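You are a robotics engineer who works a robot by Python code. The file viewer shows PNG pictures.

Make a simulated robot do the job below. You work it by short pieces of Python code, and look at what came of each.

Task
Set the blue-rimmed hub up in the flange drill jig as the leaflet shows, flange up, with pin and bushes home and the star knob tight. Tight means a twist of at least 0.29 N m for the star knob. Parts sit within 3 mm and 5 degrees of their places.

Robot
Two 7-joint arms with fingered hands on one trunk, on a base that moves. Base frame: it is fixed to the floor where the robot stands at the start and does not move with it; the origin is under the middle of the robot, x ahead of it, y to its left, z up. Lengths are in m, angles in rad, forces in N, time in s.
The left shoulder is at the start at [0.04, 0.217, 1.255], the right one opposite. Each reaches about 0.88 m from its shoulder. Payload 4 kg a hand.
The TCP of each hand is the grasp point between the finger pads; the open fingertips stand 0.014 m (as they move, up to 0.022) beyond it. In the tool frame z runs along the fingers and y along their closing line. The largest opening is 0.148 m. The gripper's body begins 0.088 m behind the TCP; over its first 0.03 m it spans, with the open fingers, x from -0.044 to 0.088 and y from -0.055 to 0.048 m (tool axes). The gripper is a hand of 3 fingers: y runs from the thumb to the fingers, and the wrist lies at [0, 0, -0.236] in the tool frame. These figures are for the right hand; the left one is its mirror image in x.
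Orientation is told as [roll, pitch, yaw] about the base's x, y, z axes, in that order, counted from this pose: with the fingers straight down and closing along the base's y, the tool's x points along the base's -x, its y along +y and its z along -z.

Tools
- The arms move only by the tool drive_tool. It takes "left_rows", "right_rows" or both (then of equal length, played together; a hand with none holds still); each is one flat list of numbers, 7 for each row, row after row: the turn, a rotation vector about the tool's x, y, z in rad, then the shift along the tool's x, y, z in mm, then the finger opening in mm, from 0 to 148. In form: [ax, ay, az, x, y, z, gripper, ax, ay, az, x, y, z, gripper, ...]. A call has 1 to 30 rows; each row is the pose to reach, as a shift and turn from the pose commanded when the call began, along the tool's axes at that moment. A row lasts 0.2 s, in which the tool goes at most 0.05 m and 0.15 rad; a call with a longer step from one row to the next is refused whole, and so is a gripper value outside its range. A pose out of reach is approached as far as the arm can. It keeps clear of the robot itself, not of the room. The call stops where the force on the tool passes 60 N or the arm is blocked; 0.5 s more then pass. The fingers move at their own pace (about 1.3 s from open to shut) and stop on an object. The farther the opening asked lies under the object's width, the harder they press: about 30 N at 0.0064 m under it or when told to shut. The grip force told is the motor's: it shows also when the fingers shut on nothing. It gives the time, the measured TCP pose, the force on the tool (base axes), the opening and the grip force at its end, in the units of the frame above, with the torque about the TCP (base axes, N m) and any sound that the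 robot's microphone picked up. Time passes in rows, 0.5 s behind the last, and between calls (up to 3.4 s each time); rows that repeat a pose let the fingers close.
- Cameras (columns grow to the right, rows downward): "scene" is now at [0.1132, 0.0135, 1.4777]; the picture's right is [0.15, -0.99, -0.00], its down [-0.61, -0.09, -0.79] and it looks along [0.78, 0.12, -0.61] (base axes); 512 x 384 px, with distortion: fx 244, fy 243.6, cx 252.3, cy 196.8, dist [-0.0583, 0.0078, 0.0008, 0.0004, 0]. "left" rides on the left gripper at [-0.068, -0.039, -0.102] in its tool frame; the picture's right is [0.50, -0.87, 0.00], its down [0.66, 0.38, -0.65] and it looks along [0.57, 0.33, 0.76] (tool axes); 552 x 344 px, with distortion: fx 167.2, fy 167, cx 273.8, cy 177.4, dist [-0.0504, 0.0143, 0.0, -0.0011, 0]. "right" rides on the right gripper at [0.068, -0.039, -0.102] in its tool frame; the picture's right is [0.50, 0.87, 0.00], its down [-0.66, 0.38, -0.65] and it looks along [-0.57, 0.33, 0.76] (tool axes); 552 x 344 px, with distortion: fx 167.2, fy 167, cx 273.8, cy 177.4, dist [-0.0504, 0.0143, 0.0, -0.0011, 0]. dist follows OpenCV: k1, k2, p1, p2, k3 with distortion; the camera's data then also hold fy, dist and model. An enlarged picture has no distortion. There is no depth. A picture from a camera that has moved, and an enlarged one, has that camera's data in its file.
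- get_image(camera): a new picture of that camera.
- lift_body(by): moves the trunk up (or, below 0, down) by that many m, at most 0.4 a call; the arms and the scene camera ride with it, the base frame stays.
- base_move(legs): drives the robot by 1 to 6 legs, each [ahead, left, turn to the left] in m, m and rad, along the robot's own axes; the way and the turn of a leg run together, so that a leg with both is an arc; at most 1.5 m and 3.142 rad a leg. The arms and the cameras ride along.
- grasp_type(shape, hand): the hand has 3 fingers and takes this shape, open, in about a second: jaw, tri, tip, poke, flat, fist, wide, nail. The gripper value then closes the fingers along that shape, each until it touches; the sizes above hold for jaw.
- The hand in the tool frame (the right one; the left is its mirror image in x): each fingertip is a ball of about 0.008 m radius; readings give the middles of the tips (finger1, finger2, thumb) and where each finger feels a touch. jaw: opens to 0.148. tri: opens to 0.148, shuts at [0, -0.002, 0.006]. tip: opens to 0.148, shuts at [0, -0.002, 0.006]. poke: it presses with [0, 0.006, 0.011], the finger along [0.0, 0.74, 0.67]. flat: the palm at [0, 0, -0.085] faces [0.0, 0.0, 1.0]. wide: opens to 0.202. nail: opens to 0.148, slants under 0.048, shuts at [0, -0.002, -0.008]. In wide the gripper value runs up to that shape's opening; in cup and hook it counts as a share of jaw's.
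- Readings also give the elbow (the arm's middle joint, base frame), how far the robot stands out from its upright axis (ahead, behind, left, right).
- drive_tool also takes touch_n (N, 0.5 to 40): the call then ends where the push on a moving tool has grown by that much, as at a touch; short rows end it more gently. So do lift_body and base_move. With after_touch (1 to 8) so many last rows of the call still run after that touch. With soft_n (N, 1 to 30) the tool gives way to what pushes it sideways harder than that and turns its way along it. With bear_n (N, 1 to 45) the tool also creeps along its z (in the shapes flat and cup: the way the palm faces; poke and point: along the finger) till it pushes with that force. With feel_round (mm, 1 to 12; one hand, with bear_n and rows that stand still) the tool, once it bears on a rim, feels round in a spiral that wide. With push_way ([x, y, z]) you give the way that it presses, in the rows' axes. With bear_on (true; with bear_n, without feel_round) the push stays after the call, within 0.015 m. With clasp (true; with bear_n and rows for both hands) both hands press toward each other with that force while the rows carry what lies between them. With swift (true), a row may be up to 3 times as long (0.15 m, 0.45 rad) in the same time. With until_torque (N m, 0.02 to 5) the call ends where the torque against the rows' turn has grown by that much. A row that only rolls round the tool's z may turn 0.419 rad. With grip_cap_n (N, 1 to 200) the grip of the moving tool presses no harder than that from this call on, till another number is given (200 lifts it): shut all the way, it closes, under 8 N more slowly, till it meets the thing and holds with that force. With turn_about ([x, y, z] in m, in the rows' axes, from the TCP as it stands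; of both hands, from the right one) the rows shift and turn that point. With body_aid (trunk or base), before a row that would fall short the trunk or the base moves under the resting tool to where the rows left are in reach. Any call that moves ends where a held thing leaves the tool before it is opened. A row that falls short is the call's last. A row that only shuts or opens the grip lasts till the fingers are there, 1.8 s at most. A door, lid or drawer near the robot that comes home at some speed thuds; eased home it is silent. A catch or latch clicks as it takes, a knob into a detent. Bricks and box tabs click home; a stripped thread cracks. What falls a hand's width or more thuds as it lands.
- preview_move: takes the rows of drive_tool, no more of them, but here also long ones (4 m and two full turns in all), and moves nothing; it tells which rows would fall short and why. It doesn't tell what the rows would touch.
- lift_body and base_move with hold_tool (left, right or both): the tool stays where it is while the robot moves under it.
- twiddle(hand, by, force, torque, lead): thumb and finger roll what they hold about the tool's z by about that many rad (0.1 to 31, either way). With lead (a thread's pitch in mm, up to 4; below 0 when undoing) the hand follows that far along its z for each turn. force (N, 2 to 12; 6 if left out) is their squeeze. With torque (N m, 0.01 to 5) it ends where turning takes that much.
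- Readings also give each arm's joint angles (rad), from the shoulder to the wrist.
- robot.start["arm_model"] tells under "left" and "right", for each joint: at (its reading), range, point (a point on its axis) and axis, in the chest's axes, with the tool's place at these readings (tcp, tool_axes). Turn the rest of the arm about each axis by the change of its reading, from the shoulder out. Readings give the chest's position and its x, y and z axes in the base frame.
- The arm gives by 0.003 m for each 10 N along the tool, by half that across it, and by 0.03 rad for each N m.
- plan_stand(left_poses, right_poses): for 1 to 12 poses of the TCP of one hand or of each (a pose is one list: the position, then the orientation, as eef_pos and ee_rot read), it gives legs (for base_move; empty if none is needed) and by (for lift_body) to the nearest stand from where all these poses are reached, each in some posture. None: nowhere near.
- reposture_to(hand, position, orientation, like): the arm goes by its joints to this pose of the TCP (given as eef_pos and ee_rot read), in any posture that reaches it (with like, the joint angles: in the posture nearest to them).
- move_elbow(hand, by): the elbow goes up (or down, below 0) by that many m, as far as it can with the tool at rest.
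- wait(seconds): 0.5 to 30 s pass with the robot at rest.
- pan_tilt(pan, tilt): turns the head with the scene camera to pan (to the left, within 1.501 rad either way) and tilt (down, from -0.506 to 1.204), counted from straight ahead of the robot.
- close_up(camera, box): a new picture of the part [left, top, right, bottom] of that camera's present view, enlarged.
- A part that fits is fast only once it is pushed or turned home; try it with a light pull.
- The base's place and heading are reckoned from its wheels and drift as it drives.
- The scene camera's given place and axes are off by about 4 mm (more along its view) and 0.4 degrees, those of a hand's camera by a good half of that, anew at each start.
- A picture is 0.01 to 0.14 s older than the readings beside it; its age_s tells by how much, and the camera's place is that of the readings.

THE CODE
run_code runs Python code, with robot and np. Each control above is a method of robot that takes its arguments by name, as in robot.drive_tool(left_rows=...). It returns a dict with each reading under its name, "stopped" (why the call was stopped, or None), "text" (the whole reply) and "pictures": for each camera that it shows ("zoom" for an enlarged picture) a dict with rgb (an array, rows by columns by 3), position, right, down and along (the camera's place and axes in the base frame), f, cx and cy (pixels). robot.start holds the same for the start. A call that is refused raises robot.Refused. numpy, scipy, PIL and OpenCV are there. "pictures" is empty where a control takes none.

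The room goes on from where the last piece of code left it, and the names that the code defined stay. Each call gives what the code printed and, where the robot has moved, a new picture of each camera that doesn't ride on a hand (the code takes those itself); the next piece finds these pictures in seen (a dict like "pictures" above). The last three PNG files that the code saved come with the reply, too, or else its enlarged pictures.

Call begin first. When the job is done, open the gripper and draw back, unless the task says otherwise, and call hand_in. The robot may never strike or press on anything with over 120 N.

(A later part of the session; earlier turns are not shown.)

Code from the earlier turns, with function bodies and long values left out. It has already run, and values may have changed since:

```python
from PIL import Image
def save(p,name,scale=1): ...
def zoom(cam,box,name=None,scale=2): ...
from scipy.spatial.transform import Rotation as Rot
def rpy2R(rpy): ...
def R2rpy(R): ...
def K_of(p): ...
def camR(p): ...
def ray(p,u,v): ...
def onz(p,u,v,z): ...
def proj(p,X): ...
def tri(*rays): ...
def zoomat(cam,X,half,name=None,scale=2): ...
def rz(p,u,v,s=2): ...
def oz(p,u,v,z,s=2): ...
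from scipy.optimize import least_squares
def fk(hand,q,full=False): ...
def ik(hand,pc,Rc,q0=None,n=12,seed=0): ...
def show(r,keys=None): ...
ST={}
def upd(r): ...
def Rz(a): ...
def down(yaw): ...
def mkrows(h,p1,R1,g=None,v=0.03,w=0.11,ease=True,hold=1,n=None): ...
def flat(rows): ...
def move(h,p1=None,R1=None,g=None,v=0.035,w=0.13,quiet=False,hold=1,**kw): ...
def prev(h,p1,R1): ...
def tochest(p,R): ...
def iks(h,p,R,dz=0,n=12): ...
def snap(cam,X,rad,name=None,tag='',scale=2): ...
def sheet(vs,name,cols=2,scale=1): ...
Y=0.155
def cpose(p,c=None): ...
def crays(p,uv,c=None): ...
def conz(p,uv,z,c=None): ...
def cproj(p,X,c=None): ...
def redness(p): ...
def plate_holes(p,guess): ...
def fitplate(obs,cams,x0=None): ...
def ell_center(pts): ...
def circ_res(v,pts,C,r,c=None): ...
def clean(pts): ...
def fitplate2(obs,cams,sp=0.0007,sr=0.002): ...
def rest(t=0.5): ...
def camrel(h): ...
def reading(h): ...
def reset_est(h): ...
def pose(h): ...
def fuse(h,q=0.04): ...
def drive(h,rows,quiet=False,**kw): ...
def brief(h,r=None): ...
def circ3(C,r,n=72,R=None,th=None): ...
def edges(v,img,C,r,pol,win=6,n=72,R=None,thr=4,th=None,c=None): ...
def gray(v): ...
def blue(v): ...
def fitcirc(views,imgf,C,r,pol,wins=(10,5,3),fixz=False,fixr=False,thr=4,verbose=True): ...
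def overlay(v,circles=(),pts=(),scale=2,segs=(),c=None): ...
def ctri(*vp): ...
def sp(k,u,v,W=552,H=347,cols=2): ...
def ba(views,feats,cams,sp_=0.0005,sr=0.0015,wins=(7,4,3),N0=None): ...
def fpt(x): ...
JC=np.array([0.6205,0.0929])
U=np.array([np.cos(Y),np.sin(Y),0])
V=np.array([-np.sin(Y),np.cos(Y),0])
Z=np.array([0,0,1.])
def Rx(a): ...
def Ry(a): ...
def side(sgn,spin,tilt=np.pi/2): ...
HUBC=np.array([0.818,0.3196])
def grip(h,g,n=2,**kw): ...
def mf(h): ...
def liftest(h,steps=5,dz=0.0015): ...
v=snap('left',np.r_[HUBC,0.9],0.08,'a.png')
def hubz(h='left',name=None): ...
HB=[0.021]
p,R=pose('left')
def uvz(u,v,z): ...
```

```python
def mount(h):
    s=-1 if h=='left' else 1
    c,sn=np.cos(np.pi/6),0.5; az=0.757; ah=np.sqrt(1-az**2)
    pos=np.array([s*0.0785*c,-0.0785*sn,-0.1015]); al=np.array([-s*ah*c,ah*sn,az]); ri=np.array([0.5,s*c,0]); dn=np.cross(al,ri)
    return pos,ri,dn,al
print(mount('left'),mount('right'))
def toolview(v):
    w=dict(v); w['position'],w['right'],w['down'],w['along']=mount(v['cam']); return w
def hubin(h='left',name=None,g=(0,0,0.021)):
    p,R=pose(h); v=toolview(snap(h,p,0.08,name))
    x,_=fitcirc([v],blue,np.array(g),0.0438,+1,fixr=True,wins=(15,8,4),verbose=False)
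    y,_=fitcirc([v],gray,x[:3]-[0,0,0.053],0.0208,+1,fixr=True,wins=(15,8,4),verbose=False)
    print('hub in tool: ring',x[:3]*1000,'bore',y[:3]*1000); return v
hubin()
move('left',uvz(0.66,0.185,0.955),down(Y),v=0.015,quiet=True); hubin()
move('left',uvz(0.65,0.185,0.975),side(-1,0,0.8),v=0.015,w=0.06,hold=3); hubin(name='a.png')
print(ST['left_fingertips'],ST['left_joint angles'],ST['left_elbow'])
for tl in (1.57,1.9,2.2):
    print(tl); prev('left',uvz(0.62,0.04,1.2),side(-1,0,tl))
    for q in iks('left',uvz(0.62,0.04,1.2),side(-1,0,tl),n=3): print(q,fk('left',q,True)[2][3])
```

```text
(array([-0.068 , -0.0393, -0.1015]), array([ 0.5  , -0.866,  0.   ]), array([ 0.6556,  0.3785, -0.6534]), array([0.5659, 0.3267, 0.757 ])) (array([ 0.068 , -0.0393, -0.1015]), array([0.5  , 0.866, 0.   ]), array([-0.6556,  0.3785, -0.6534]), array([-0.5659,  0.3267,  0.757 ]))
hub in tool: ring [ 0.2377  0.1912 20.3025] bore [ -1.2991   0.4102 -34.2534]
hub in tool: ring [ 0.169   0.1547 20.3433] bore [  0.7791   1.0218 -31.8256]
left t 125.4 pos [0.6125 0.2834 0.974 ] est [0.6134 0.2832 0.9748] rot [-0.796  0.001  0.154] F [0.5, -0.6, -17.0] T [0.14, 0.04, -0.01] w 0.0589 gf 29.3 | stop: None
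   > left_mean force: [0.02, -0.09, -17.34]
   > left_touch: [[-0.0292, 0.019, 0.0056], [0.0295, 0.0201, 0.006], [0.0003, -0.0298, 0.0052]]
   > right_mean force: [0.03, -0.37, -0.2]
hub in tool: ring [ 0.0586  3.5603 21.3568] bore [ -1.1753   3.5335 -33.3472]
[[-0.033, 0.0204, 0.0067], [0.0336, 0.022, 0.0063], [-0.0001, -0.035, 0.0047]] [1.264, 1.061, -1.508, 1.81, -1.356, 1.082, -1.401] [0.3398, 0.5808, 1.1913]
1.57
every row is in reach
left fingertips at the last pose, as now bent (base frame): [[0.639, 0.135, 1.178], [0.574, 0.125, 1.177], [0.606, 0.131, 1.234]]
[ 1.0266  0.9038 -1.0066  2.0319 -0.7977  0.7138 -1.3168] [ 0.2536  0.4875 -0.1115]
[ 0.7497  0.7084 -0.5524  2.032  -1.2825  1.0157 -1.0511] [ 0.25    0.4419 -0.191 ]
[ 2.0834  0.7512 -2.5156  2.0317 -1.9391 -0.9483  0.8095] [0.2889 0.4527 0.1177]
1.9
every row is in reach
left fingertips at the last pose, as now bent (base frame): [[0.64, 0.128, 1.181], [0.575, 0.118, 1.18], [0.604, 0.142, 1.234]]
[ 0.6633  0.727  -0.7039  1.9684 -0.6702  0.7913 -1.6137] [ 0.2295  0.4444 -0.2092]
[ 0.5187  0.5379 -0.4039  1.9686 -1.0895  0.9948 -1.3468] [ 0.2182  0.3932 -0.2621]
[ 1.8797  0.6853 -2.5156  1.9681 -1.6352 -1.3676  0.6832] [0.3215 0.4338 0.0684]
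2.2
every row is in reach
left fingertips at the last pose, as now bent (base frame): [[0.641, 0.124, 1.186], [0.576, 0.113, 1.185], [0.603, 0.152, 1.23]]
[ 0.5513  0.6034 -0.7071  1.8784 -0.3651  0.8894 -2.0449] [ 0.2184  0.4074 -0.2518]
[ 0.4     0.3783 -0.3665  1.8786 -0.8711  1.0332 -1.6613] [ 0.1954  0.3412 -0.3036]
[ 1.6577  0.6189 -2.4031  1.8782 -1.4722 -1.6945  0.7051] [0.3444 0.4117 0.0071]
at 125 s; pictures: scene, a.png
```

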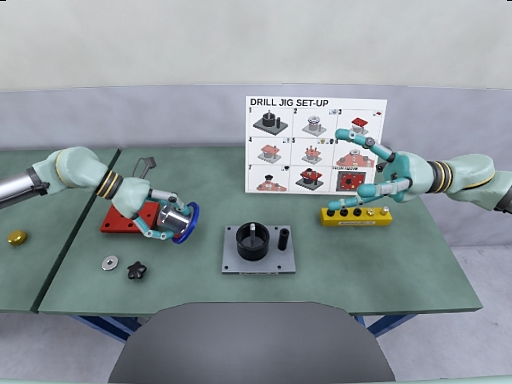

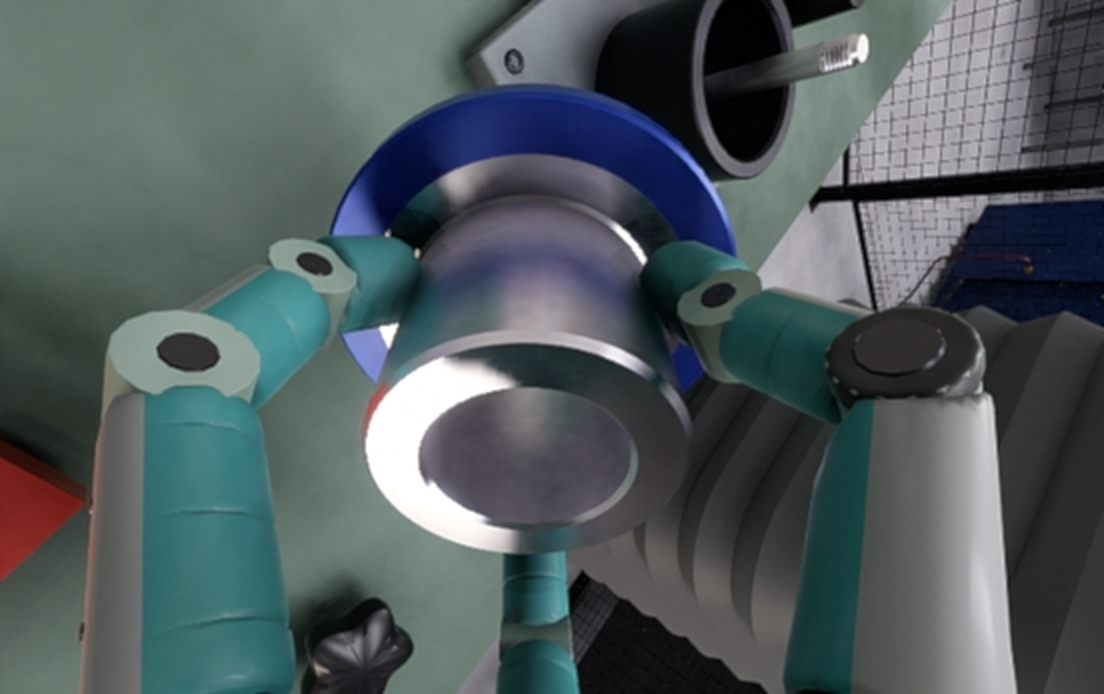

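```python
move('left',uvz(0.64,0.18,1.03),side(-1,0,1.25),v=0.015,w=0.06,hold=3); hubin(g=(0,0.004,0.021))
print(ST['left_fingertips'],ST['left_joint angles'],ST['left_elbow'])
move('left',uvz(0.63,0.16,1.10),side(-1,0,1.6),v=0.015,w=0.06,hold=3); hubin(name='a.png',g=(0,0.005,0.021))
print(ST['left_fingertips'],ST['left_joint angles'],ST['left_elbow'])
```

```text
left t 128.3 pos [0.6037 0.2791 1.0299] est [0.6044 0.2771 1.03  ] rot [-1.249 -0.001  0.152] F [-0.1, 0.5, -17.3] T [0.17, 0.05, -0.01] w 0.0595 gf 30.2 | stop: None
   > left_mean force: [-0.01, 0.02, -17.16]
   > left_touch: [[-0.0284, 0.0213, 0.006], [0.0291, 0.0218, 0.0058], [0.0, -0.0285, 0.0053]]
   > right_mean force: [-0.04, -0.14, 0.01]
hub in tool: ring [ 0.2505  5.2504 20.8602] bore [  0.0731   4.816  -32.5694]
[[-0.0317, 0.023, 0.0065], [0.0326, 0.0232, 0.0059], [0.0001, -0.0325, 0.0051]] [1.007, 1.117, -1.267, 1.723, -0.853, 1.126, -1.864] [0.3067, 0.5876, 1.1588]
left t 130.6 pos [0.5969 0.2555 1.0991] est [0.5976 0.2554 1.0998] rot [-1.591 -0.001  0.152] F [1.6, 0.3, -16.7] T [0.24, 0.05, -0.04] w 0.0596 gf 30.4 | stop: None
   > left_mean force: [-0.2, -0.11, -17.01]
   > left_touch: [[-0.0292, 0.0221, 0.0045], [0.0294, 0.0217, 0.006], [-0.0002, -0.0265, 0.0042]]
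   > right_mean force: [-0.54, 0.33, 0.22]
hub in tool: ring [-0.1763  6.1655 20.2642] bore [ -1.9017   5.6947 -35.2302]
[[-0.0332, 0.024, 0.0049], [0.033, 0.0247, 0.0061], [0.0003, -0.0325, 0.0038]] [0.86, 1.096, -1.11, 1.765, -0.534, 1.133, -2.047] [0.2962, 0.5821, 1.1413]
at 131 s; pictures: scene, a.png
```

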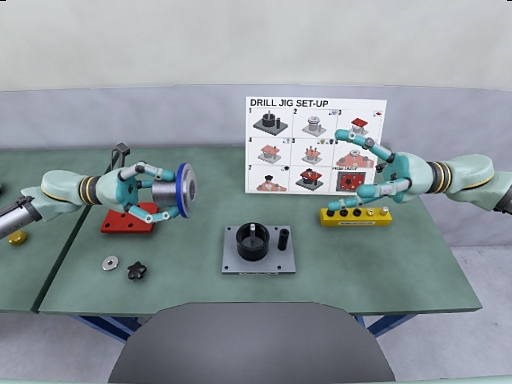

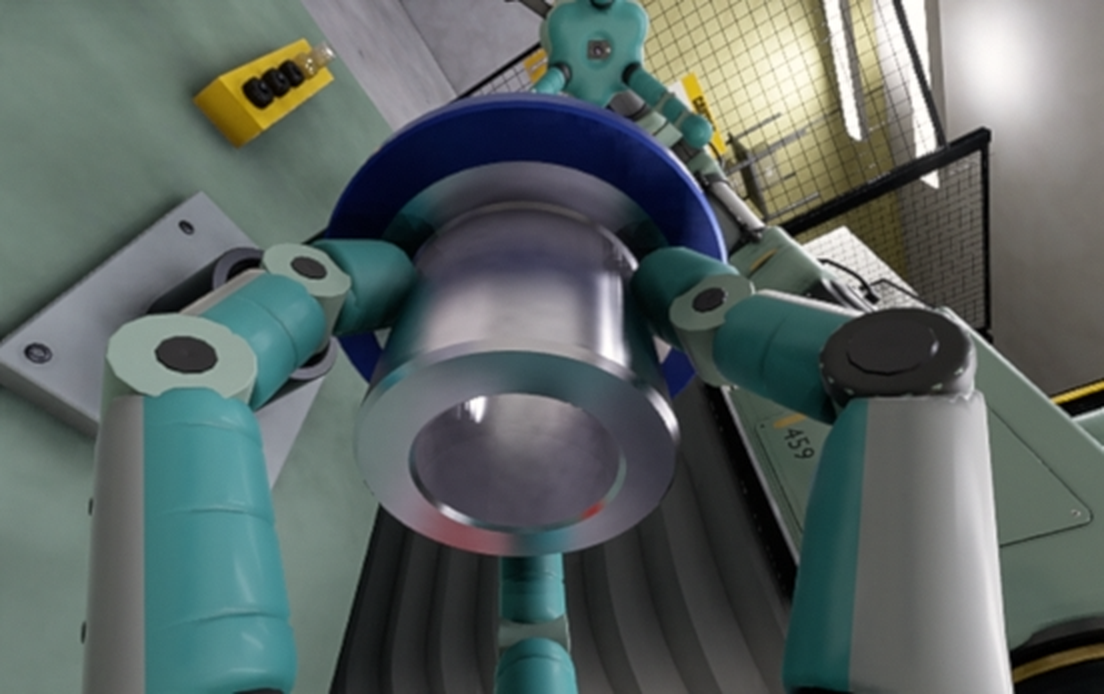

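```python
HP=uvz(0.60,0.06,1.2); TL=2.3
RL=side(-1,0,TL); ax=RL[:,2]; print(ax)
prev('left',HP,RL)
for q in iks('left',HP,RL,n=2): print(q,fk('left',q,True)[2][3])
for spin in (0,2.094,4.189):
    RR=side(1,spin,np.pi-TL); print(spin,RR[:,2]); prev('right',HP+ax*0.15,RR)
    for q in iks('right',HP+ax*0.015,RR,n=2): print(q,fk('right',q,True)[2][3])
```

```text
[ 0.1151 -0.7368  0.6663]
every row is in reach
left fingertips at the last pose, as now bent (base frame): [[0.619, 0.137, 1.185], [0.554, 0.126, 1.185], [0.58, 0.17, 1.226]]
[ 0.534   0.6764 -0.8026  1.9148 -0.1338  0.9604 -2.319 ] [ 0.2054  0.428  -0.2444]
[ 0.3144  0.377  -0.3336  1.915  -0.7712  1.0618 -1.7627] [ 0.1691  0.3416 -0.316 ]
0 [-0.1151  0.7368 -0.6663]
every row is in reach
right fingertips at the last pose, as now bent (base frame): [[0.526, 0.061, 1.327], [0.666, 0.084, 1.327], [0.608, -0.008, 1.235]]
[ 2.5283  0.2853 -2.5156  2.0392  0.4345  0.5157  1.2853] [ 0.2577 -0.3028  0.2785]
[ 1.7857  0.5998 -1.4631  2.0396 -1.4712  0.9992  2.7376] [ 0.3444 -0.3983  0.0733]
2.094 [-0.1151  0.7368 -0.6663]
every row is in reach
right fingertips at the last pose, as now bent (base frame): [[0.608, -0.008, 1.235], [0.526, 0.061, 1.327], [0.666, 0.084, 1.327]]
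[ 1.8702  0.6033 -1.5744  2.0399 -1.3768  0.9022  0.6259] [ 0.3377 -0.3993  0.0959]
[ 1.5258  0.5355 -1.1126  2.0399 -1.7449  1.338   0.6307] [ 0.3626 -0.38    0.0009]
4.189 [-0.1151  0.7368 -0.6663]
every row is in reach
right fingertips at the last pose, as now bent (base frame): [[0.666, 0.084, 1.327], [0.608, -0.008, 1.235], [0.526, 0.061, 1.327]]
[ 1.8179  0.6023 -1.5056  2.0402 -1.4363  0.9615 -1.4563] [ 0.3419 -0.399   0.0819]
[ 1.5773  0.5557 -1.1838  2.0403 -1.6895  1.2637 -1.4535] [ 0.3592 -0.3859  0.0158]
at 131 s; pictures: scene
```

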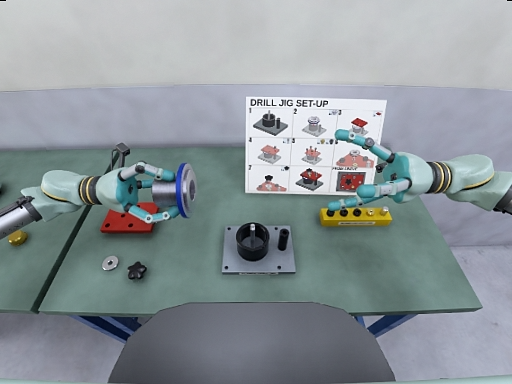

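```python
RR=side(1,2.094,np.pi-TL)
move('right',HP+ax*0.17,RR)
move('left',uvz(0.61,0.11,1.16),side(-1,0,1.95),v=0.015,w=0.06,hold=2,quiet=True); hubin(g=(0,0.005,0.021)); print(ST['left_elbow'])
move('left',HP,RL,v=0.015,w=0.06,hold=3); hubin(g=(0,0.005,0.021))
print(ST['left_fingertips'],ST['left_joint angles'],ST['left_elbow'])
move('right',HP+ax*0.10,RR,v=0.02)
vr=snap('right',HP+ax*0.035,0.08,'a.png'); zoomat('scene',HP+ax*0.03,110,'b.png');
```

```text
right t 133.8 pos [0.6034 0.0282 1.3138] est [0.6032 0.0269 1.3134] rot [-0.503 -0.704  2.442] F [-0.1, -0.5, -0.2] T [-0.03, 0.0, -0.02] w 0.1481 gf 0.0 | stop: None
   > left_touch: [[-0.0278, 0.0233, 0.0047], [0.03, 0.023, 0.0056], [0.0004, -0.027, 0.0033]]
hub in tool: ring [ 0.5945  6.9503 20.6414] bore [ -2.4474   5.1363 -36.7251]
[0.3054, 0.5605, 1.0913]
left t 138.6 pos [0.5842 0.1503 1.199 ] est [0.5837 0.1516 1.1998] rot [-2.298  0.003  0.155] F [0.4, -0.2, -16.7] T [0.26, 0.03, 0.0] w 0.0597 gf 30.2 | stop: None
   > left_mean force: [-0.14, -0.37, -17.4]
   > left_touch: [[-0.028, 0.0224, 0.0057], [0.0307, 0.022, 0.0062], [0.0, -0.0276, 0.0033]]
   > right_mean force: [0.29, 0.21, 0.01]
hub in tool: ring [ 0.5377  6.7702 20.1744] bore [  0.9052   6.9444 -32.5544]
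[[-0.0314, 0.0244, 0.0047], [0.034, 0.0247, 0.0064], [-0.0004, -0.0308, 0.0044]] [0.55, 0.696, -0.838, 1.934, -0.091, 0.951, -2.36] [0.3314, 0.4877, 1.0166]
right t 140.0 pos [0.5943 0.0761 1.2661] est [0.5949 0.0778 1.2665] rot [-0.503 -0.704  2.442] F [-0.2, 0.5, 0.5] T [0.03, -0.02, -0.01] w 0.1481 gf 0.0 | stop: None
   > left_touch: [[-0.0275, 0.0231, 0.005], [0.0305, 0.0218, 0.006], [0.0, -0.0274, 0.0041]]
at 140 s; pictures: scene, a.png, b.png
```

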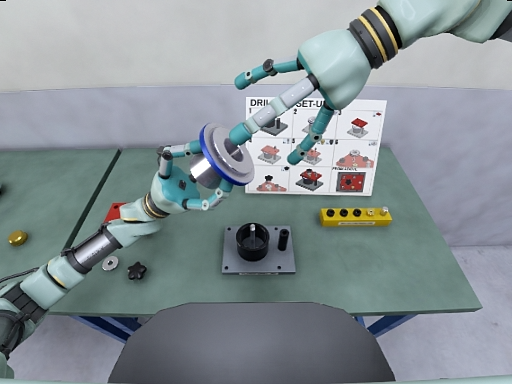

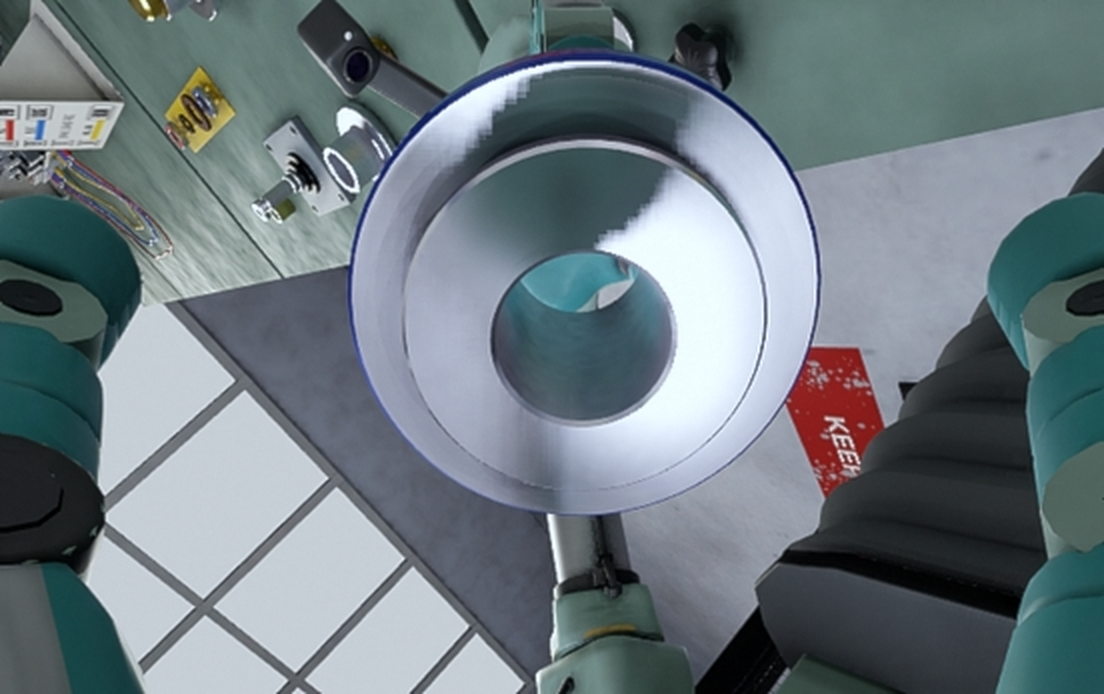

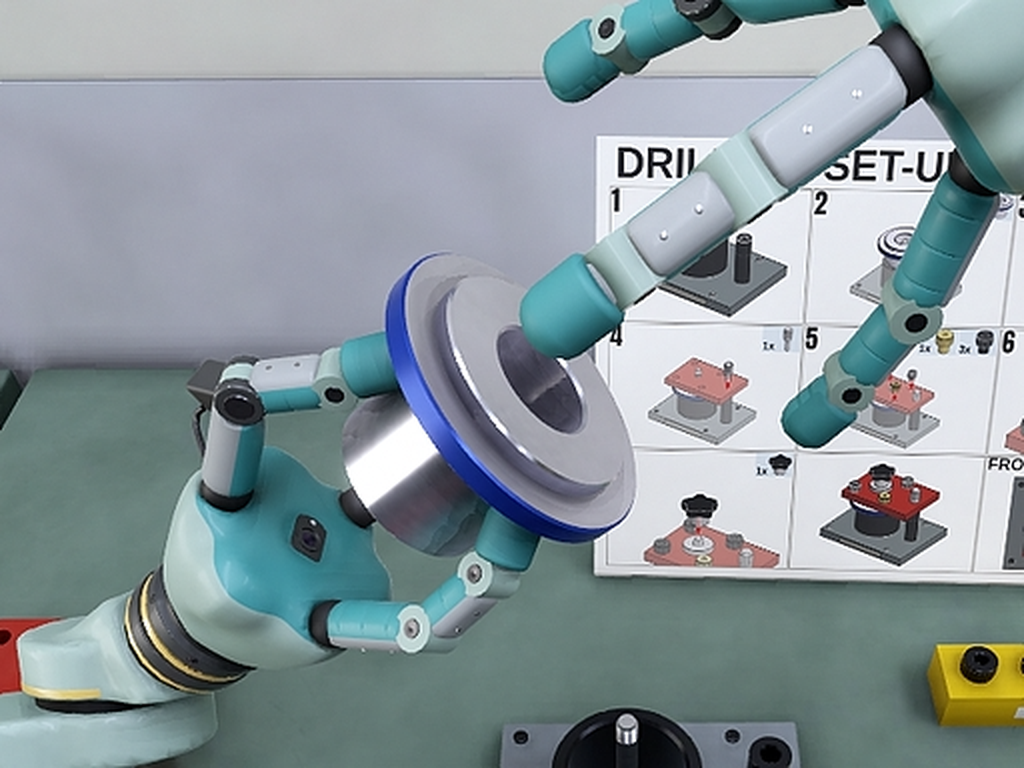

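```python
def circ_res3(v,pts,C,r,Rm,c=None):
    o,d=crays(v,pts,c); n=Rm[:,2]; Q=o+d*(((C-o)@n)/(d@n))[:,None]; dd=Q-C; L=np.linalg.norm(dd,axis=1)
    e=cproj(v,C+dd/L[:,None]*r,c)-pts
    return np.linalg.norm(e,axis=1)*np.sign(L-r)
def fitrigid(views,model,p0,R0_=np.eye(3),wins=(12,6,3),free=(0,1,2,3,4),prior=None,verbose=True,n=60):
    """model: list of (center xyz in body, r, imgf, pol[,thr]); returns p,R"""
    x=np.zeros(6); free=list(free)
    def un(x): return np.array(p0)+x[:3],Rot.from_rotvec(x[3:]).as_matrix()@R0_
    for win in wins:
        p,R=un(x); E=[]
        for v in views:
            for m in model:
                e=edges(v,m[2](v),p+R@np.array(m[0]),m[1],m[3],win,n=n,R=R,thr=m[4] if len(m)>4 else 4)
                if len(e)>4: E.append((v,m,e))
        def f(y):
            xx=x.copy(); xx[free]=y; p,R=un(xx)
            res=[circ_res3(v,e,p+R@np.array(m[0]),m[1],R) for v,m,e in E]
            if prior is not None: res.append(xx/np.array(prior))
            return np.concatenate(res)
        s=least_squares(f,x[free],loss='cauchy',f_scale=max(0.6,win/5),x_scale=0.001); x[free]=s.x
    p,R=un(x)
    if verbose: print('fit p',p*1000,'rot',Rot.from_matrix(R).as_rotvec(),'med',np.median(np.abs(s.fun)).round(2),[len(e) for _,_,e in E])
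    return p,R,E
def drawmodel(v,model,p,R,E=(),scale=2): return overlay(v,[list(p+R@np.array(m[0]))+[m[1],R] for m in model],[e for vv,_,e in E if vv is v],scale)
pL,RLe=pose('left'); pR,RRe=pose('right')
ringW=pL+RLe@np.array([0.0005,0.0068,0.0202]); ringR=RRe.T@(ringW-pR); print(ringR*1000)
tv=toolview(vr)
a,_=fitcirc([tv],blue,ringR-[0,0,0.009],0.056,0,fixr=True,wins=(15,8,4))
b,_=fitcirc([tv],gray,ringR-[0,0,0.017],0.0208,1,fixr=True,wins=(15,8,4))
c,_=fitcirc([tv],gray,b[:3],0.040,0,fixz=True,wins=(10,6,3))
Image.fromarray(overlay(tv,[a,b,c])).save('a.png')
```

```text
[ 5.8382  3.4769 79.9083]
circle [0.0063 0.0026 0.0692 0.056 ] n [72] med 0.09
circle [0.0076 0.0012 0.0602 0.0208] n [68] med 0.52
circle [0.0077 0.0014 0.0602 0.0412] n [69] med 0.35
at 140 s; pictures: a.png
```

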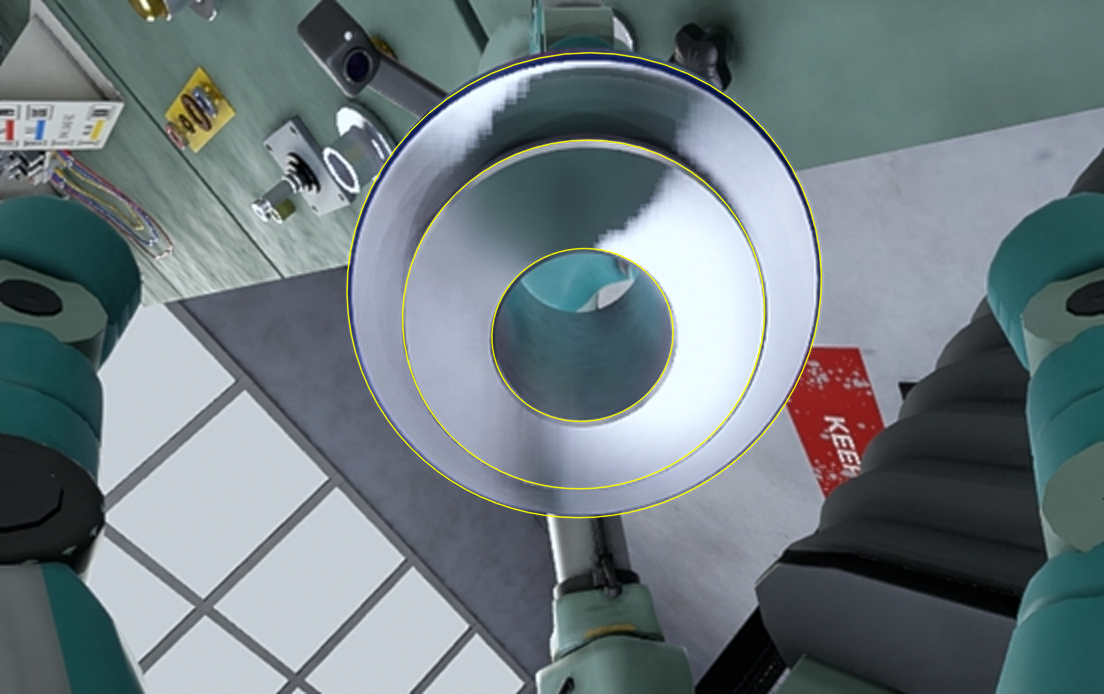

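```python
def tmove(h,d,rv=(0,0,0),**kw):
    p,R=pose(h); return move(h,p+R@(np.array(d,float)/1000),R@Rot.from_rotvec(rv).as_matrix(),**kw)
tmove('right',[6.2,3.0,45],v=0.012)
tv=toolview(snap('right',HP+ax*0.035,0.08))
a,_=fitcirc([tv],blue,np.array([0,0,0.024]),0.056,0,fixr=True,wins=(15,8,4))
r=tmove('right',[0,0,42],v=0.008,touch_n=4)
brief('left')
tv=toolview(snap('right',HP+ax*0.035,0.09,'a.png'))
a,_=fitcirc([tv],blue,np.array([0,0,-0.018]),0.056,0,fixr=True,wins=(15,8,4))
zoomat('scene',HP+ax*0.03,90,'b.png');
```

```text
right t 142.2 pos [0.5904 0.1053 1.2307] est [0.5908 0.1063 1.2313] rot [-0.503 -0.704  2.442] F [0.2, -0.1, 0.0] T [0.01, -0.02, 0.0] w 0.1481 gf 0.0 | stop: None
   > left_touch: [[-0.0284, 0.023, 0.0043], [0.0305, 0.023, 0.0058], [0.0004, -0.0267, 0.0043]]
circle [-0.0009  0.0003  0.0251  0.056 ] n [50] med 0.26
right t 144.8 pos [0.5855 0.1374 1.2027] est [0.5858 0.1372 1.2032] rot [-0.503 -0.704  2.442] F [-0.3, 0.5, -0.5] T [-0.03, 0.05, -0.03] w 0.1481 gf 0.1 | stop: None
   > left_touch: [[-0.0284, 0.0221, 0.0049], [0.0296, 0.023, 0.0059], [-0.0009, -0.0271, 0.0037]]
left t 144.8 pos [0.5829 0.1516 1.2002] est [0.5837 0.1516 1.1998] rot [-2.298  0.001  0.153] F [0.4, -0.6, -17.8] T [0.26, 0.0, -0.03] w 0.0595 gf 29.8 | stop: None
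   > left_touch: [[-0.0284, 0.0221, 0.0049], [0.0296, 0.023, 0.0059], [-0.0009, -0.0271, 0.0037]]
circle [-0.0012  0.0025 -0.0164  0.056 ] n [54] med 0.44
at 145 s; pictures: scene, a.png, b.png
```

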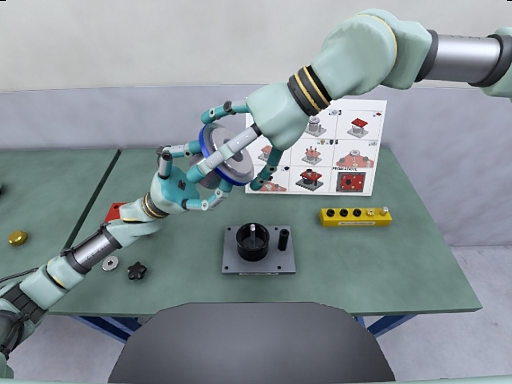

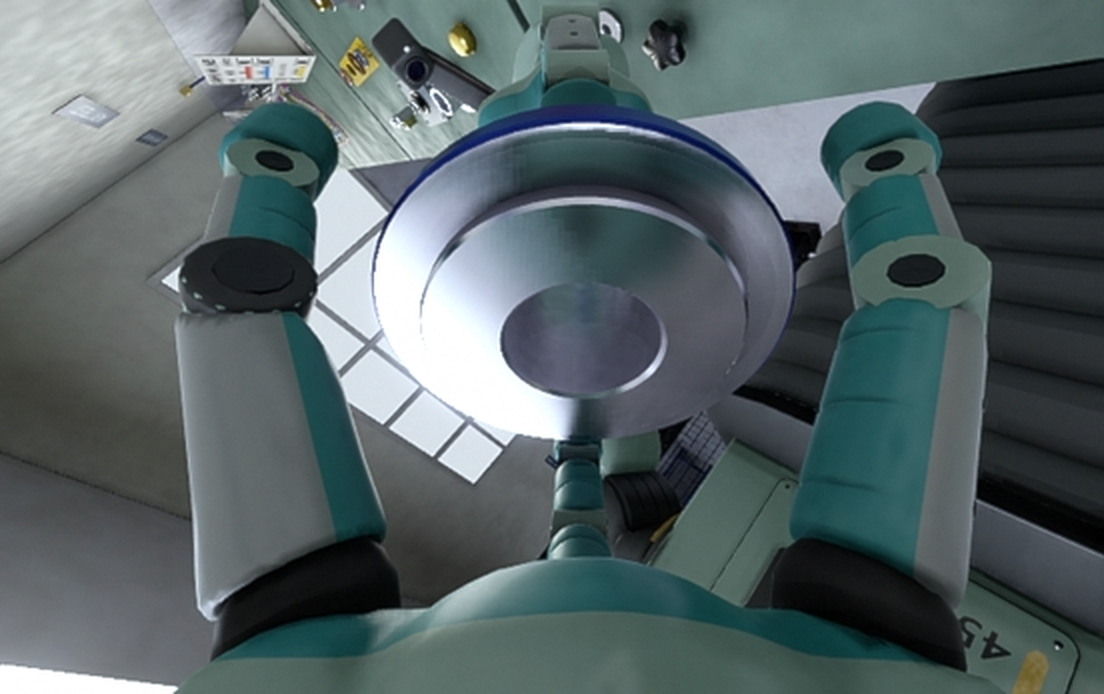

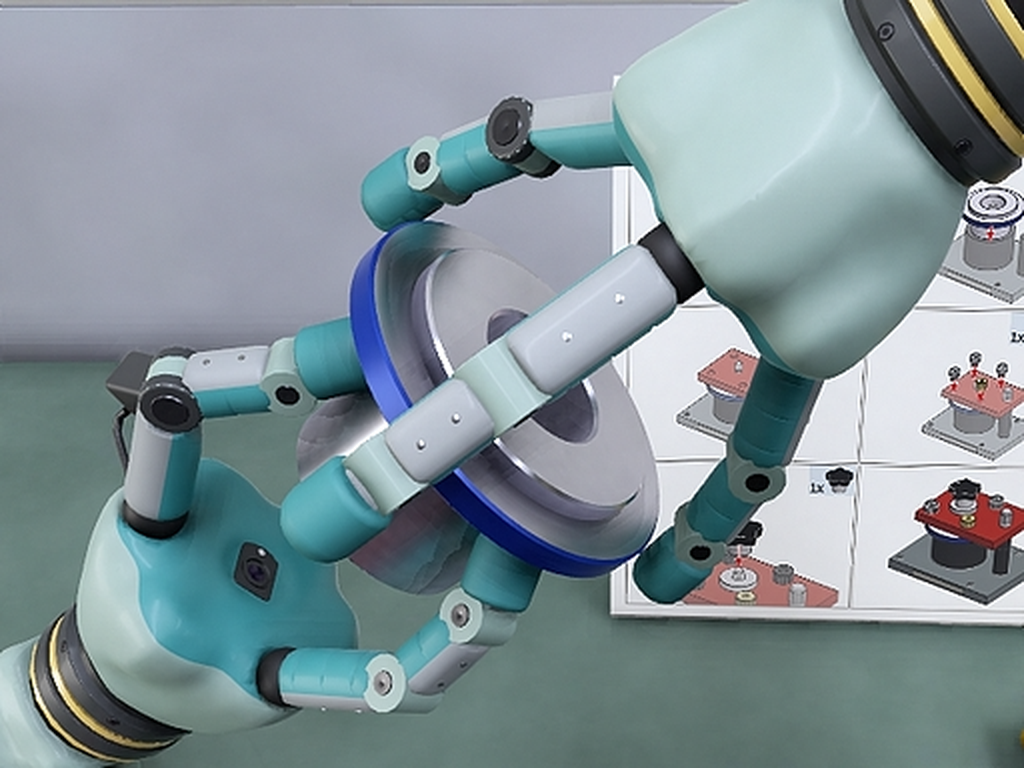

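```python
tmove('right',[-1,2,0],v=0.008,quiet=True)
grip('right',124)
r=grip('right',0,6,grip_cap_n=6); brief('left')
tv=toolview(snap('right',HP+ax*0.035,0.09,'a.png'))
a,_=fitcirc([tv],blue,np.array([0,0,-0.018]),0.056,0,fixr=True,wins=(15,8,4))
zoomat('scene',HP+ax*0.03,90,'b.png');
```

```text
right t 147.0 pos [0.5833 0.1382 1.2036] est [0.5835 0.1373 1.2032] rot [-0.505 -0.706  2.44 ] F [-0.3, 0.5, -0.6] T [-0.04, -0.01, -0.01] w 0.1213 gf 0.1 | stop: None
   > left_mean force: [-0.09, 0.14, -17.46]
   > left_touch: [[-0.0283, 0.0218, 0.0051], [0.0298, 0.0229, 0.0053], [-0.0004, -0.027, 0.004]]
   > right_mean force: [-0.04, -0.04, -0.05]
   tips [[0.0614, 0.0356, 0.0061], [-0.0607, 0.0353, 0.0063], [0.0002, -0.0697, 0.0053]]
right t 149.1 pos [0.5835 0.1386 1.2034] est [0.5835 0.1375 1.2033] rot [-0.505 -0.704  2.44 ] F [1.3, 0.7, 0.9] T [0.05, -0.02, -0.06] w 0.0953 gf 6.0 | stop: None
   > left_mean force: [-0.4, -0.6, -17.22]
   > left_touch: [[-0.0281, 0.023, 0.0051], [0.0297, 0.0229, 0.006], [0.0003, -0.0255, 0.0041]]
   > right_mean force: [0.49, 0.24, 0.01]
   > right_touch: [[0.0487, 0.0286, -0.0116], [-0.0479, 0.0282, -0.0097], [-0.0003, -0.0564, -0.0155]]
   tips [[0.0473, 0.0277, 0.0055], [-0.0455, 0.0272, 0.0059], [-0.0011, -0.0599, 0.0059]]
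left t 149.1 pos [0.5827 0.1513 1.2004] est [0.5837 0.1516 1.1998] rot [-2.301  0.004  0.155] F [-1.1, -2.1, -16.7] T [0.18, 0.04, 0.07] w 0.0595 gf 29.7 | stop: None
   > left_mean force: [-0.4, -0.6, -17.22]
   > left_touch: [[-0.0281, 0.023, 0.0051], [0.0297, 0.0229, 0.006], [0.0003, -0.0255, 0.0041]]
   > right_mean force: [0.49, 0.24, 0.01]
   > right_touch: [[0.0487, 0.0286, -0.0116], [-0.0479, 0.0282, -0.0097], [-0.0003, -0.0564, -0.0155]]
circle [ 0.0001  0.0018 -0.0171  0.056 ] n [39] med 0.45
at 149 s; pictures: scene, a.png, b.png
```

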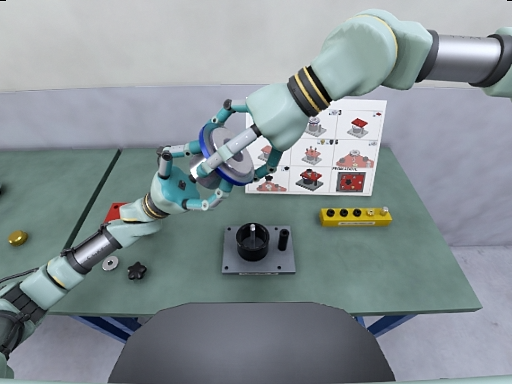

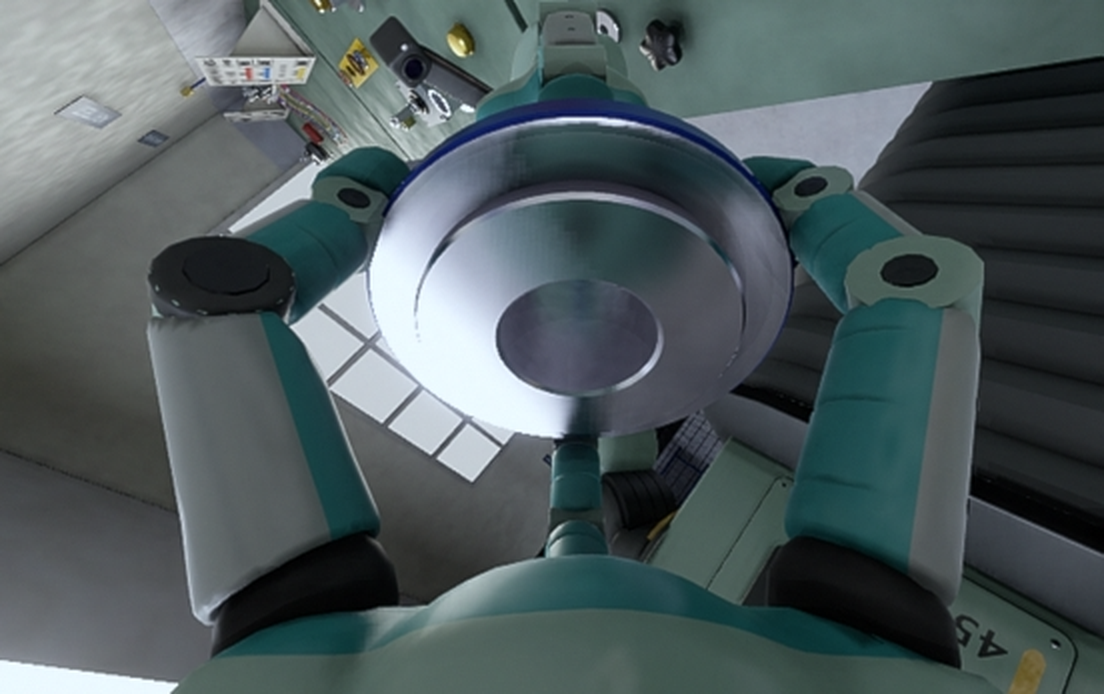

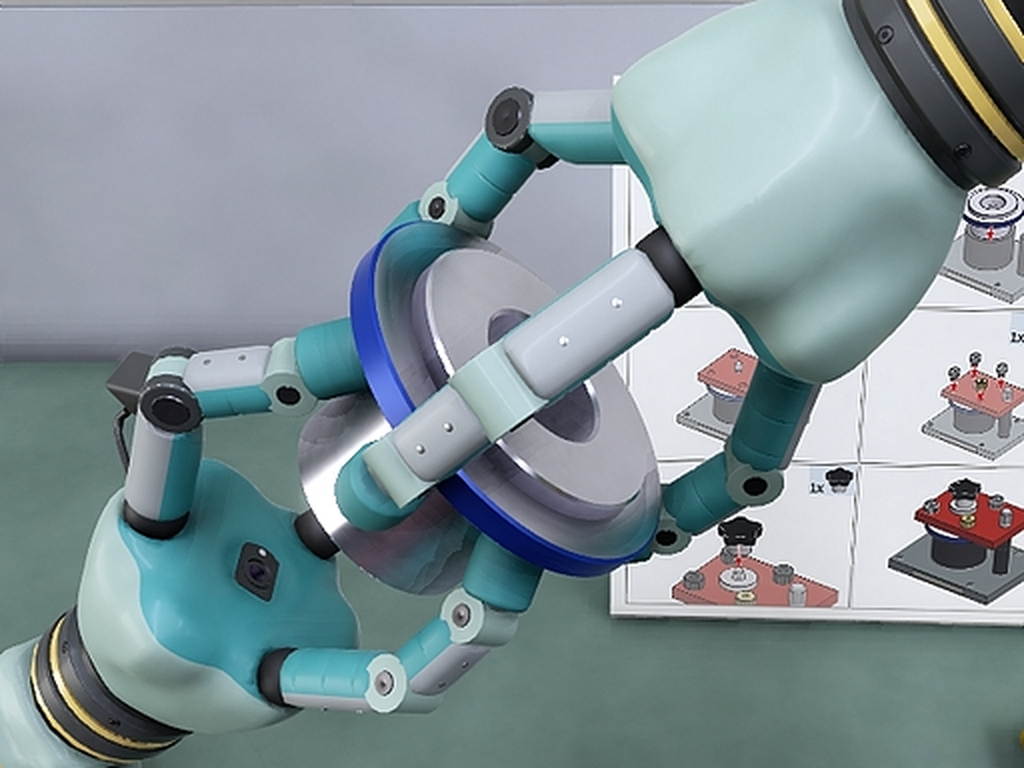

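```python
r=grip('right',0,5,grip_cap_n=15)
r=grip('right',0,5,grip_cap_n=200)
for cap in (15,6):
    r=drive('left',[[0,0,0,0,0,0,0]]*5,quiet=True,grip_cap_n=cap); print(cap,mf('left'),mf('right'),ST['right_width'],ST['right_touch'])
r=grip('left',70,4); print(ST['right_fingertips'],ST['right_width'])
tv=toolview(snap('right',HP+ax*0.035,0.09,'a.png'))
a,_=fitcirc([tv],blue,np.array([0,0,-0.018]),0.056,0,fixr=True,wins=(15,8,4))
zoomat('scene',HP+ax*0.03,90,'b.png');
```

```text
right t 150.2 pos [0.5858 0.1383 1.2038] est [0.5839 0.1377 1.2034] rot [-0.513 -0.705  2.439] F [1.6, 5.3, 0.8] T [0.08, -0.09, -0.11] w 0.0903 gf 14.7 | stop: None
   > left_mean force: [-1.52, -3.37, -15.93]
   > left_touch: [[-0.0278, 0.0236, 0.0049], [0.0298, 0.0221, 0.0062], [0.0003, -0.0254, 0.0037]]
   > right_mean force: [1.32, 3.18, 0.21]
   > right_touch: [[0.0501, 0.0273, -0.0126], [-0.0479, 0.0279, -0.0127], [-0.0006, -0.0546, -0.0171]]
   tips [[0.044, 0.0244, 0.0045], [-0.0429, 0.0249, 0.0052], [0.0002, -0.0576, 0.0051]]
right t 151.4 pos [0.5861 0.1385 1.2035] est [0.5843 0.1378 1.2034] rot [-0.514 -0.704  2.437] F [0.4, 5.1, 0.0] T [0.07, -0.12, -0.19] w 0.0871 gf 30.1 | stop: None
   > left_mean force: [-1.4, -5.68, -15.09]
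   > left_touch: [[-0.0283, 0.0229, 0.0052], [0.0301, 0.0234, 0.0056], [0.0002, -0.0261, 0.0043]]
   > right_mean force: [1.4, 5.54, -0.09]
   > right_touch: [[0.05, 0.0277, -0.0137], [-0.0477, 0.0277, -0.0131], [-0.0004, -0.0552, -0.0173]]
   tips [[0.0421, 0.0245, 0.0038], [-0.0395, 0.0231, 0.0033], [0.0006, -0.0563, 0.0051]]
15 [ -1.29  -5.36 -14.72] [ 1.36  5.42 -0.14] 0.087 [[0.05, 0.028, -0.0137], [-0.0485, 0.0284, -0.0139], [0.0, -0.0554, -0.016]]
6 [ -0.43  -5.02 -13.31] [ 0.58  5.25 -0.22] 0.0863 [[0.0492, 0.0256, -0.0141], [-0.0489, 0.0277, -0.0138], [0.0002, -0.0563, -0.0169]]
left t 157.0 pos [0.5834 0.1498 1.2029] est [0.5834 0.1507 1.2006] rot [-2.306  0.001  0.152] F [-2.4, -2.4, -0.4] T [-0.02, 0.03, -0.03] w 0.0711 gf 0.1 | stop: None
   > left_mean force: [-0.51, -2.12, -2.58]
   > left_touch: [[-0.0315, 0.0199, 0.0062], [0.0342, 0.0196, 0.0062], -]
   > right_mean force: [0.42, 1.96, -9.15]
   > right_touch: [[0.0521, 0.0291, -0.0134], [-0.0477, 0.0306, -0.0137], [-0.0007, -0.053, -0.0169]]
   tips [[-0.0379, 0.0212, 0.0057], [0.0396, 0.022, 0.0063], [-0.0003, -0.0434, 0.0064]]
[[0.0437, 0.025, 0.0044], [-0.0374, 0.0256, 0.0041], [0.0, -0.0559, 0.0053]] 0.0847
circle [ 0.0021  0.0048 -0.0198  0.056 ] n [50] med 0.71
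at 157 s; pictures: scene, a.png, b.png
```

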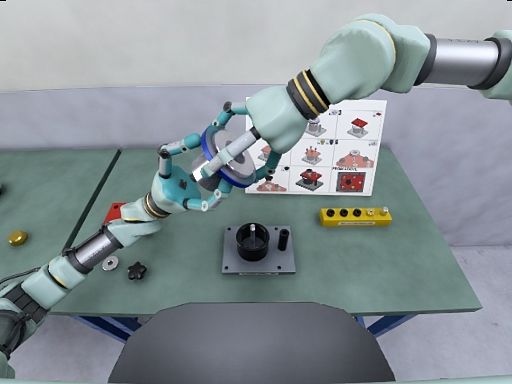

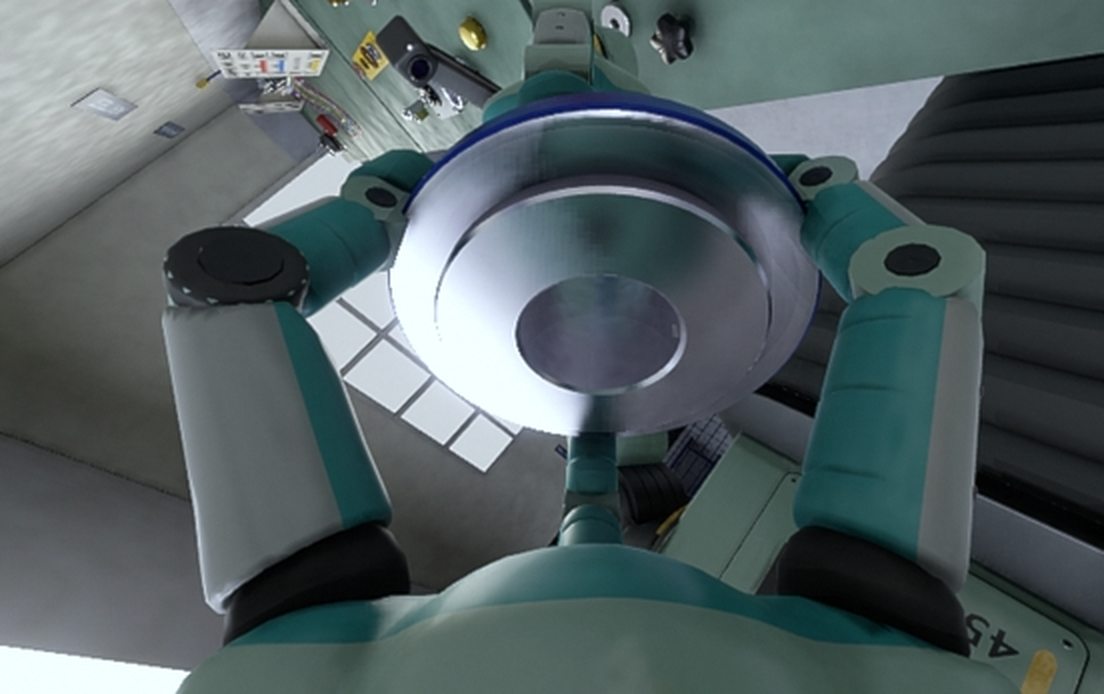

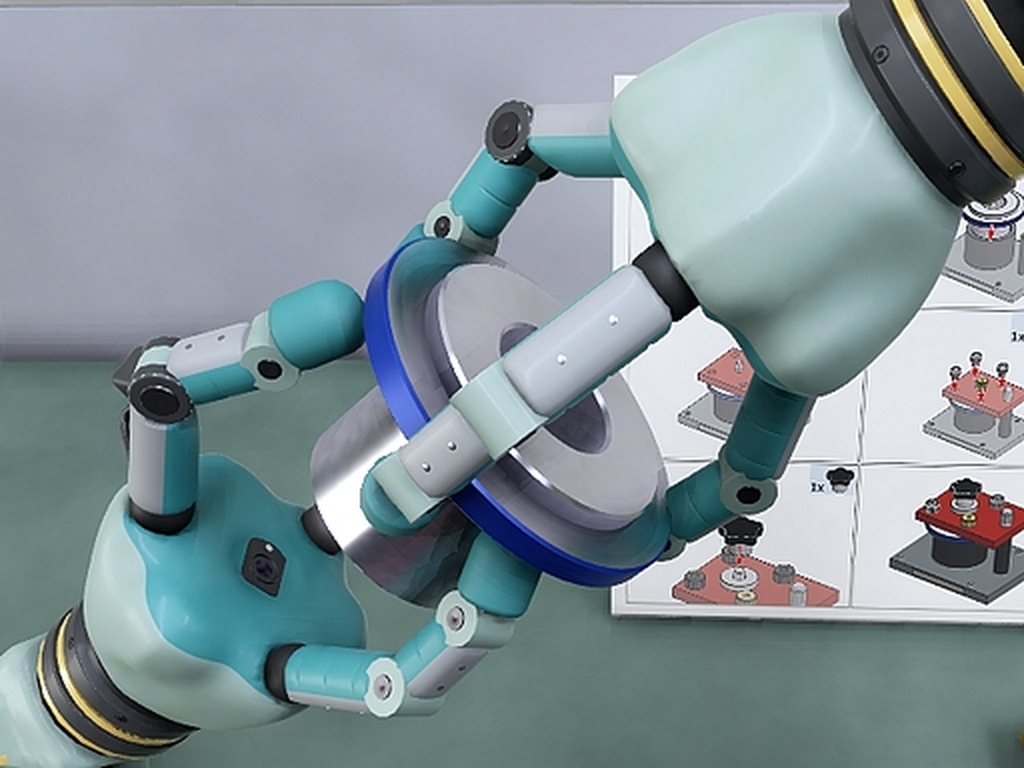

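```python
r=grip('left',96,4,grip_cap_n=200); print(ST['right_fingertips'],ST['right_width'])
tmove('left',[0,4,-30],v=0.008,hold=3); print(ST['right_fingertips'],ST['right_width'])
if mf('right')[2]<-15:
    tmove('left',[0,0,-50],v=0.02,quiet=True)
    move('left',uvz(0.60,0.26,1.15),side(-1,0,1.6),quiet=True)
    print(ST['left_elbow'])
    reset_est('right')
    move('right',uvz(0.615,0.01,1.15),down(Y+2.094),v=0.012,w=0.05,hold=3); print(ST['right_fingertips'],ST['right_width'])
    p,R=pose('right')
    tv=toolview(snap('right',p,0.09,'a.png'))
    zoomat('scene',p,80,'b.png'); snap('left',p-[0,0,0.02],0.08,'c.png')
```

```text
left t 158.4 pos [0.5831 0.149  1.2032] est [0.5833 0.1504 1.2011] rot [-2.306  0.001  0.152] F [0.2, -0.2, -0.7] T [0.0, 0.0, 0.0] w 0.0959 gf 0.1 | stop: None
   > left_mean force: [-0.71, -0.35, 0.06]
   > right_mean force: [0.59, 0.21, -11.51]
   > right_touch: [[0.0525, 0.03, -0.0143], [-0.0461, 0.0302, -0.014], [0.0002, -0.0537, -0.0113]]
   tips [[-0.0493, 0.0284, 0.0058], [0.0476, 0.0277, 0.0059], [-0.0001, -0.0561, 0.0059]]
[[0.0442, 0.0248, 0.0036], [-0.0384, 0.026, 0.0037], [0.0, -0.0544, 0.0052]] 0.0844
left t 160.3 pos [0.5801 0.1714 1.1774] est [0.5803 0.1701 1.1779] rot [-2.305  0.001  0.151] F [0.4, -0.3, -1.1] T [0.03, -0.02, -0.01] w 0.0959 gf 0.1 | stop: None
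   > left_mean force: [0.08, 0.16, 0.32]
   > right_mean force: [-0.07, -0.15, -11.67]
   > right_touch: [[0.0521, 0.0304, -0.014], [-0.0469, 0.0296, -0.0132], [-0.0003, -0.053, -0.0108]]
[[0.0442, 0.0248, 0.0036], [-0.0384, 0.026, 0.0037], [0.0, -0.0544, 0.0052]] 0.0844
at 160 s; pictures: scene
```

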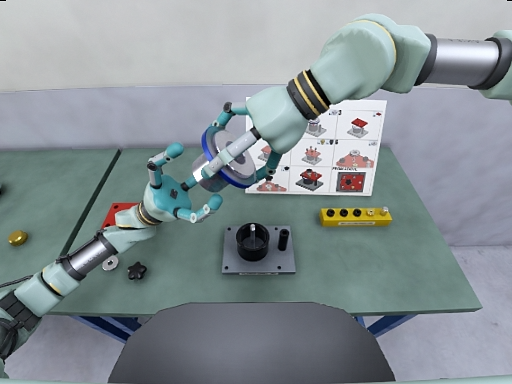

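```python
zoomat('scene',HP+ax*0.0,90,'a.png'); snap('left',HP+ax*0.0,0.1,'b.png')
r=rest(1); brief('right',r)
```

```text
right t 161.3 pos [0.5837 0.1392 1.2   ] est [0.5843 0.1378 1.2034] rot [-0.508 -0.708  2.439] F [0.4, 0.1, -11.6] T [0.1, -0.06, -0.02] w 0.0844 gf 29.9 | stop: None
   > left_mean force: [0.06, 0.2, -0.05]
   > right_mean force: [0.09, -0.09, -11.31]
   > right_touch: [[0.0523, 0.0297, -0.0137], [-0.0475, 0.0302, -0.0137], [-0.0002, -0.0533, -0.0113]]
at 161 s; pictures: scene, a.png, b.png
```

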